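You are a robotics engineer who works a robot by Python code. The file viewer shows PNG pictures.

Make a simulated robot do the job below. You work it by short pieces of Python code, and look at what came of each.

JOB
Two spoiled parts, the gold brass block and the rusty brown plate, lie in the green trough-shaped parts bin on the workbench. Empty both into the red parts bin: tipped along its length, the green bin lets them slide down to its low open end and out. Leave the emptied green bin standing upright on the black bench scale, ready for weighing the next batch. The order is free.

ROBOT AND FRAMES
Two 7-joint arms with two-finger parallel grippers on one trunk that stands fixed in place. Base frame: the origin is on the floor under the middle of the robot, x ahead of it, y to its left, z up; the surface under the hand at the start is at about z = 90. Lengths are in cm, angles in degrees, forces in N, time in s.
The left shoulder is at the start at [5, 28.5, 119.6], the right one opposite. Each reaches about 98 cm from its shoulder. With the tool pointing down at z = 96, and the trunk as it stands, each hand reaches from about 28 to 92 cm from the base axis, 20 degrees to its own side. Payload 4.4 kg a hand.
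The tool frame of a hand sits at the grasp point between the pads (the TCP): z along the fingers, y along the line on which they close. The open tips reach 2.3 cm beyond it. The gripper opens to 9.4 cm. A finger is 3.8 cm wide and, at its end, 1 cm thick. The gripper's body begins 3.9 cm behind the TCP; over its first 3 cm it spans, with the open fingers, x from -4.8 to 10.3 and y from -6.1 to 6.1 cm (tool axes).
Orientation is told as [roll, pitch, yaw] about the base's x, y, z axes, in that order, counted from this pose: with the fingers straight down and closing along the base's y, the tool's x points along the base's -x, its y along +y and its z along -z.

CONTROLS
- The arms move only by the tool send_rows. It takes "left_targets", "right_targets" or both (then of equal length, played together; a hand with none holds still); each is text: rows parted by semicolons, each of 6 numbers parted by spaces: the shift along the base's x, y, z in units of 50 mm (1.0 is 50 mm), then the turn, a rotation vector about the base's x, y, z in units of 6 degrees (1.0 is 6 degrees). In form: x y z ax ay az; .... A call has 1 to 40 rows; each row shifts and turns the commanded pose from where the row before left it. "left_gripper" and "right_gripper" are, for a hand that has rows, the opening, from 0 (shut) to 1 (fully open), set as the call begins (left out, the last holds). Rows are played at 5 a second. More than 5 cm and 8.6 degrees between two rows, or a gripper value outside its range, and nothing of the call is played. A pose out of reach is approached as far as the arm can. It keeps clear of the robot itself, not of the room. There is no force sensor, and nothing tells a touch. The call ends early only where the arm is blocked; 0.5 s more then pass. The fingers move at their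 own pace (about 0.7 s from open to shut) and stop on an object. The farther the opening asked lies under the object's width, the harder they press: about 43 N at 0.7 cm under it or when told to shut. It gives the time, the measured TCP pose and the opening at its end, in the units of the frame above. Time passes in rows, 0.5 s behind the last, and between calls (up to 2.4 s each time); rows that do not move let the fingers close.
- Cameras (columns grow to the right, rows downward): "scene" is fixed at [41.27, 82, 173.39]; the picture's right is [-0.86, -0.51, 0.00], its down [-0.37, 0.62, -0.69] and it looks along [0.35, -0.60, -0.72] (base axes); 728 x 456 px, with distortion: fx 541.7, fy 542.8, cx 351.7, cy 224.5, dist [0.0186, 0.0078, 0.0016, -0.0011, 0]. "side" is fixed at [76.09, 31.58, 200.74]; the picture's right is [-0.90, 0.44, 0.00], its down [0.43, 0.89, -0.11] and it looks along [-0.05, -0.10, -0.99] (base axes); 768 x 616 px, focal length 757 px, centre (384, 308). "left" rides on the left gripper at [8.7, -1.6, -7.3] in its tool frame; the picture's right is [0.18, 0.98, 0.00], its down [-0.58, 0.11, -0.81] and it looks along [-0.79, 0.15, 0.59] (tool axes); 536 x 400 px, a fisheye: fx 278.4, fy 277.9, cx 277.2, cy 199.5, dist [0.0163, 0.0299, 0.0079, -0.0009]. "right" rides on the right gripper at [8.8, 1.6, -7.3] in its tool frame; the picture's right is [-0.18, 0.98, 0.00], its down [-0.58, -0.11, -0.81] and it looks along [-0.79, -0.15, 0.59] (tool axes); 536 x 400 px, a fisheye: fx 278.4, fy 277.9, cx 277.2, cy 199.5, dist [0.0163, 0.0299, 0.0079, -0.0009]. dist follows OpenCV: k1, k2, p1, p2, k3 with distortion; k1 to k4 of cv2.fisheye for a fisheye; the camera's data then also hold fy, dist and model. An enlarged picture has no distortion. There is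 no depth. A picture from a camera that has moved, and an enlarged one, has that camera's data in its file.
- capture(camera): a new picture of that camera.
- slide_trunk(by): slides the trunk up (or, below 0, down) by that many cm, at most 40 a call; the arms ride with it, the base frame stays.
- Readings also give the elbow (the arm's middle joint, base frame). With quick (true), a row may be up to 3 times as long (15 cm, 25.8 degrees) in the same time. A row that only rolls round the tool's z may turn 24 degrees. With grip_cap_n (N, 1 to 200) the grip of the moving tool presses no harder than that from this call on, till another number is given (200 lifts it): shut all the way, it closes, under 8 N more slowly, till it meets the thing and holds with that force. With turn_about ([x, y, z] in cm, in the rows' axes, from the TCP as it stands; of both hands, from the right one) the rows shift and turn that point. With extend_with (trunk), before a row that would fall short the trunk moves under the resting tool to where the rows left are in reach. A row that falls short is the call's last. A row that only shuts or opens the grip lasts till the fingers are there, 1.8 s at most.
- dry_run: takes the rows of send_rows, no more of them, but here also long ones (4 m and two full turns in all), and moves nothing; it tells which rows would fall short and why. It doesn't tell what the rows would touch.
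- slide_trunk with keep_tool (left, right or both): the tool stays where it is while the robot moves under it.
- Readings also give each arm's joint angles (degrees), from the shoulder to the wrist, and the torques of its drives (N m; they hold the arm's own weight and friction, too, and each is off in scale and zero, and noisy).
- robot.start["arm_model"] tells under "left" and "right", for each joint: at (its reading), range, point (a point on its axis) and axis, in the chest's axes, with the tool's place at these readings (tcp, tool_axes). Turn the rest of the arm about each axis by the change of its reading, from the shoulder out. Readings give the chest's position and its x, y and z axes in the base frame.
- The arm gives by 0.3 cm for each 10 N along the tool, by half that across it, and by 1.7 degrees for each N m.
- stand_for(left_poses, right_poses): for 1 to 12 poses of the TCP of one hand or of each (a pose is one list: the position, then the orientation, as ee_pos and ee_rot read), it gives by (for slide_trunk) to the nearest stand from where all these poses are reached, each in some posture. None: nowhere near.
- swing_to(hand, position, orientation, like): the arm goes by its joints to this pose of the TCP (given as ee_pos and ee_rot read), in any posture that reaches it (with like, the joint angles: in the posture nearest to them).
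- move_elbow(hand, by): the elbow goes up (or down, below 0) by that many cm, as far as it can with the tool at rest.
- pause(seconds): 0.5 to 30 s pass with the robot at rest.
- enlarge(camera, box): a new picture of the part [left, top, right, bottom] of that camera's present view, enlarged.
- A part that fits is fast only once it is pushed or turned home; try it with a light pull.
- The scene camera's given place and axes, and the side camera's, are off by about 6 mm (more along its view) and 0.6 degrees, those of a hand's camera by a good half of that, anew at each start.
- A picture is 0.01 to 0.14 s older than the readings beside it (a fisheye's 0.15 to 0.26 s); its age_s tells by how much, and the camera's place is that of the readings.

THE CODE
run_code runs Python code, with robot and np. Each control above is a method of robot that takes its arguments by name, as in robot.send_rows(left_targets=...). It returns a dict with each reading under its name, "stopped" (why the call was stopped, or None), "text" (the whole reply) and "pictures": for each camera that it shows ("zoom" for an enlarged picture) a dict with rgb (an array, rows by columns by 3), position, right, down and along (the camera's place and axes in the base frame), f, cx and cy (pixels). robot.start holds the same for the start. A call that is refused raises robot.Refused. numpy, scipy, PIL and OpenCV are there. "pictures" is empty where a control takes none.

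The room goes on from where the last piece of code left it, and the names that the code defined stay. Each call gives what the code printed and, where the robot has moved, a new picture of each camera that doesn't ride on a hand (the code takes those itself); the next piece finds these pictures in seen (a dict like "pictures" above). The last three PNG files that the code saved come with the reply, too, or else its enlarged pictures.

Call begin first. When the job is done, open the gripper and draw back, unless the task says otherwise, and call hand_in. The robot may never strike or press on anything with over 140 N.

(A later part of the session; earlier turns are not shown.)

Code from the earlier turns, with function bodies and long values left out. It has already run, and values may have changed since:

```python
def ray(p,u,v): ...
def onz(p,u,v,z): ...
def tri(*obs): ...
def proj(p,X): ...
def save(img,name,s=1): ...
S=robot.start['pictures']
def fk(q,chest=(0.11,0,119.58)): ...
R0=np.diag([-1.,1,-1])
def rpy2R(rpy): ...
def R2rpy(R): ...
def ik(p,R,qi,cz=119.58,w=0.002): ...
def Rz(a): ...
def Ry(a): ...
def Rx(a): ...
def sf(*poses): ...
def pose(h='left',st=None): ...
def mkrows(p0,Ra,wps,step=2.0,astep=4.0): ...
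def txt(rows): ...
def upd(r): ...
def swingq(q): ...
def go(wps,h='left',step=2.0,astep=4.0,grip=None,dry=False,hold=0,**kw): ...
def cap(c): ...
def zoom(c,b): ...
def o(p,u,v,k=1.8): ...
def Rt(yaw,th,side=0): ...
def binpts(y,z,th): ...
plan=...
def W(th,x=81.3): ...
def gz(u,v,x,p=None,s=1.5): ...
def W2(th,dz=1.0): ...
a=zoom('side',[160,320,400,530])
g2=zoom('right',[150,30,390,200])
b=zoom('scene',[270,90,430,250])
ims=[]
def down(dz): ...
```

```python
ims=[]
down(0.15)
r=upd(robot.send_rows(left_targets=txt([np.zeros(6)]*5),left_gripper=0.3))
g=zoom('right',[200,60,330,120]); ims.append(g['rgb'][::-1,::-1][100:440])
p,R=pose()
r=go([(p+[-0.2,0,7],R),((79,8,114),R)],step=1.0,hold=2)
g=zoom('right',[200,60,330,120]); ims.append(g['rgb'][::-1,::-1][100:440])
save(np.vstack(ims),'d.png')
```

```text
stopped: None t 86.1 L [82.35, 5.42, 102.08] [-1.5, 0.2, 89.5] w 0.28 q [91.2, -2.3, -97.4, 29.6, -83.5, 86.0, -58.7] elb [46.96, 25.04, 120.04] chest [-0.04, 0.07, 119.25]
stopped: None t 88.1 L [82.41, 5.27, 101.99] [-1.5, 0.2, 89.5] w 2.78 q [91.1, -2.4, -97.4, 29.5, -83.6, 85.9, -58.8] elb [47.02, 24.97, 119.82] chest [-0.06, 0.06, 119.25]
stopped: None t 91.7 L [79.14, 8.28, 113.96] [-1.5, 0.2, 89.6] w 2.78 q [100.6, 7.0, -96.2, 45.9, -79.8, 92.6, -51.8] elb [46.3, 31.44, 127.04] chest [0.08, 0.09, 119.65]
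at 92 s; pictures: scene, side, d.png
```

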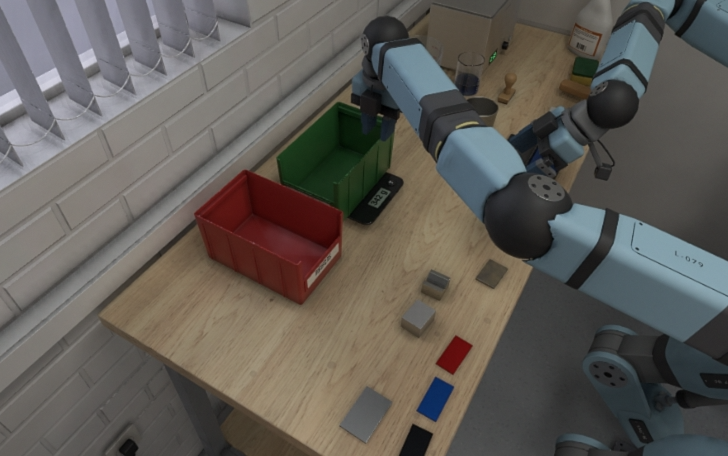

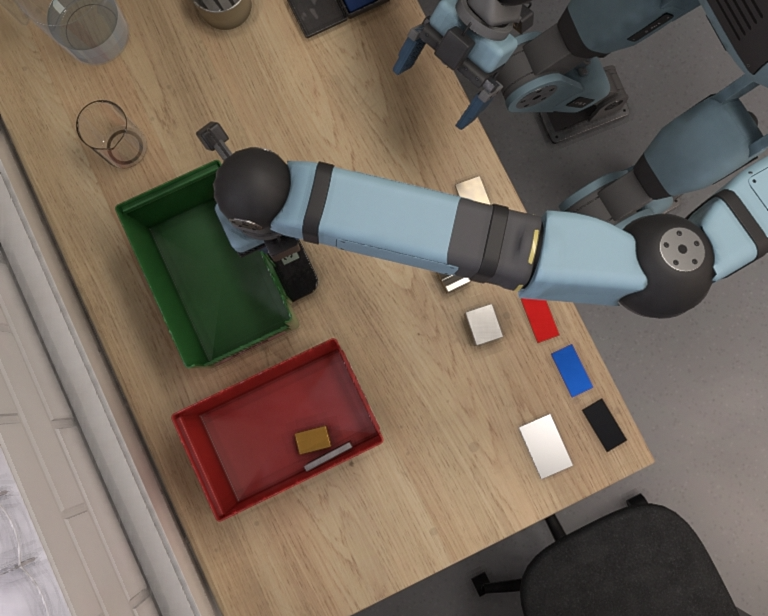

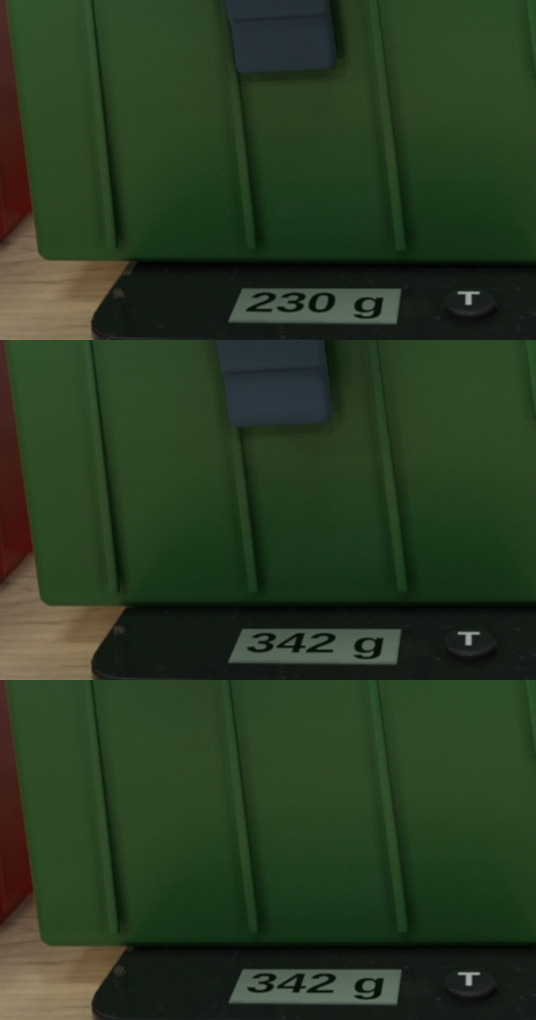

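```python
r=go([((68,25,119),Rz(110)@R0),((56,44,121),Rz(130)@R0)],grip=1.0,hold=1)
r=go([((45,-8,124),R0)],h='right',hold=1)
robot.pause(seconds=2)
a=zoom('side',[90,140,410,530]); save(a['rgb'],'a.png')
b=zoom('scene',[180,80,440,310]); save(b['rgb'],'b.png')
f=cap('side'); save(np.hstack([S['side']['rgb'],f['rgb']]),'cmp.png')
```

```text
stopped: None t 96.8 L [56.08, 43.73, 121.16] [0.2, 0.2, 130.0] w 9.37 q [114.5, 63.7, -96.4, 99.1, -76.4, 103.5, -13.6] elb [23.82, 65.21, 127.55] chest [0.01, 0.01, 119.18]
stopped: None t 100.3 L [56.03, 43.91, 121.09] [0.3, 0.2, 130.0] w 9.37 q [114.3, 63.8, -96.5, 99.2, -76.5, 103.4, -13.7] elb [23.83, 64.93, 127.63] chest [-0.08, 0.08, 119.36]
R [44.94, -8.01, 123.98] [0.3, 0.0, 0.0] [109.3, 28.9, -80.8, 111.5, -67.0, 100.2, -93.8] [40.39, -47.2, 132.3]
at 102 s; pictures: scene, side, a.png, b.png, cmp.png
```

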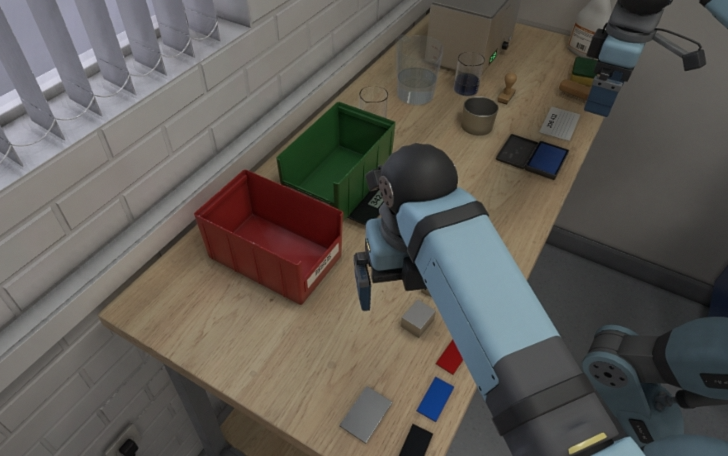

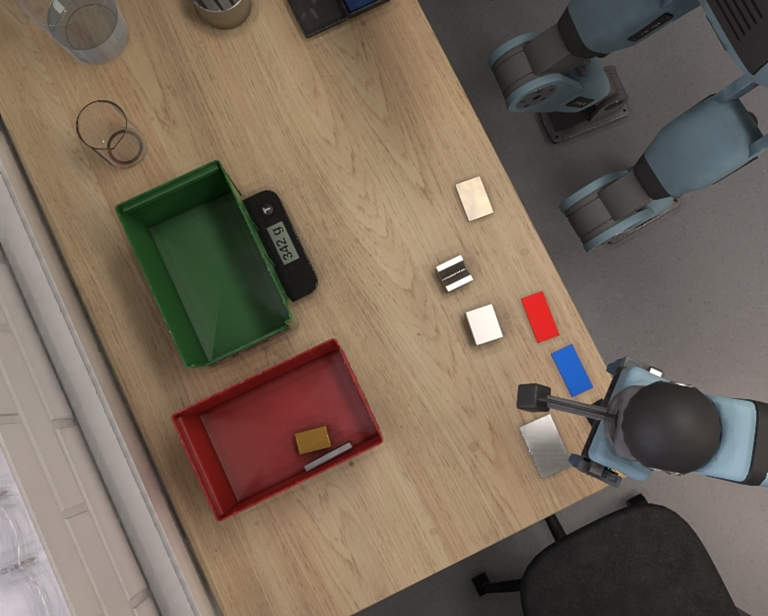

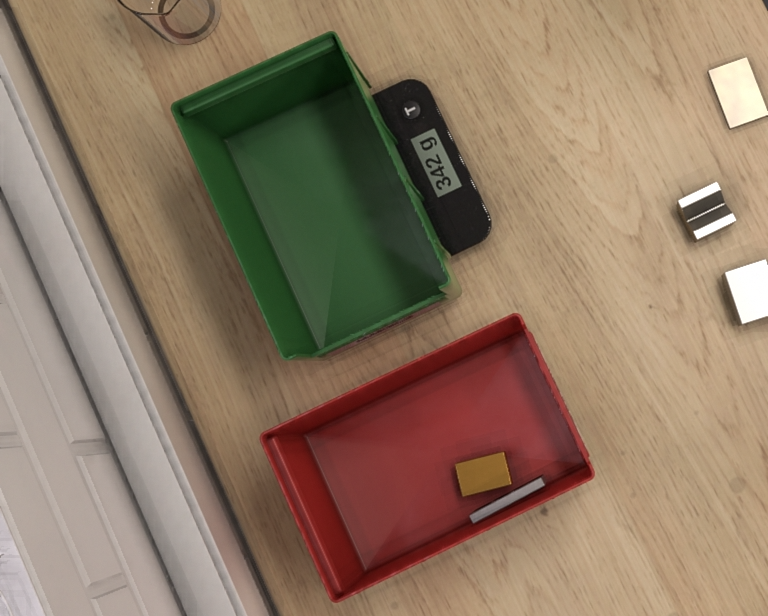

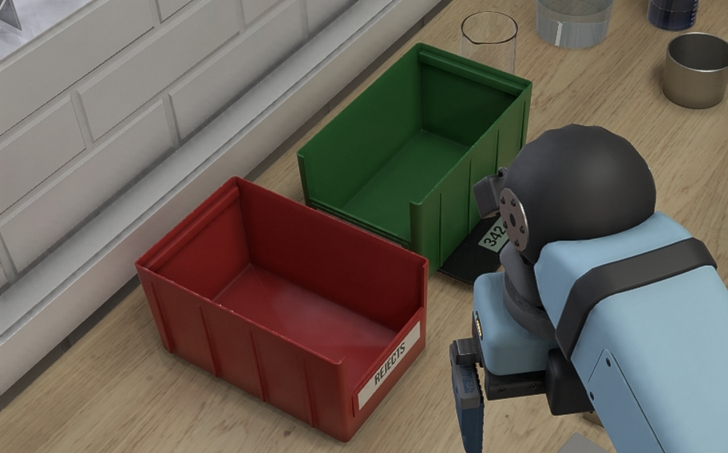

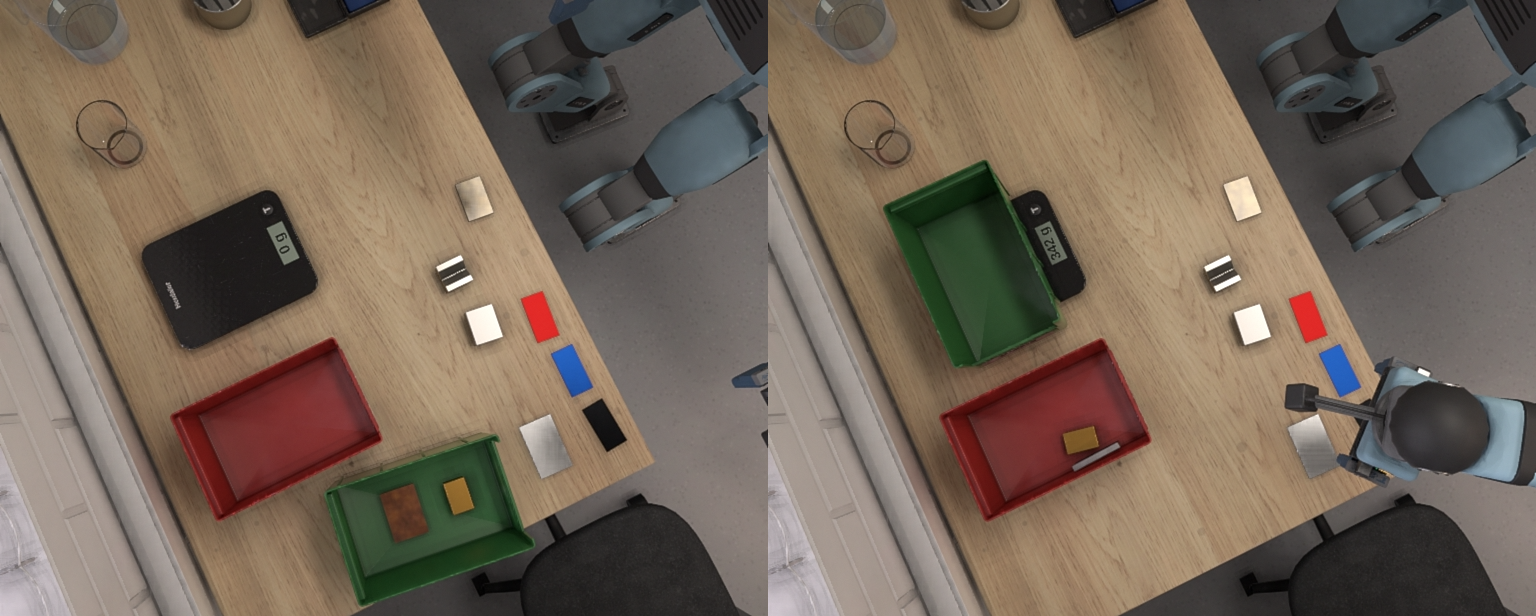

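Request:
hand_in()

```text
Handed in.
```

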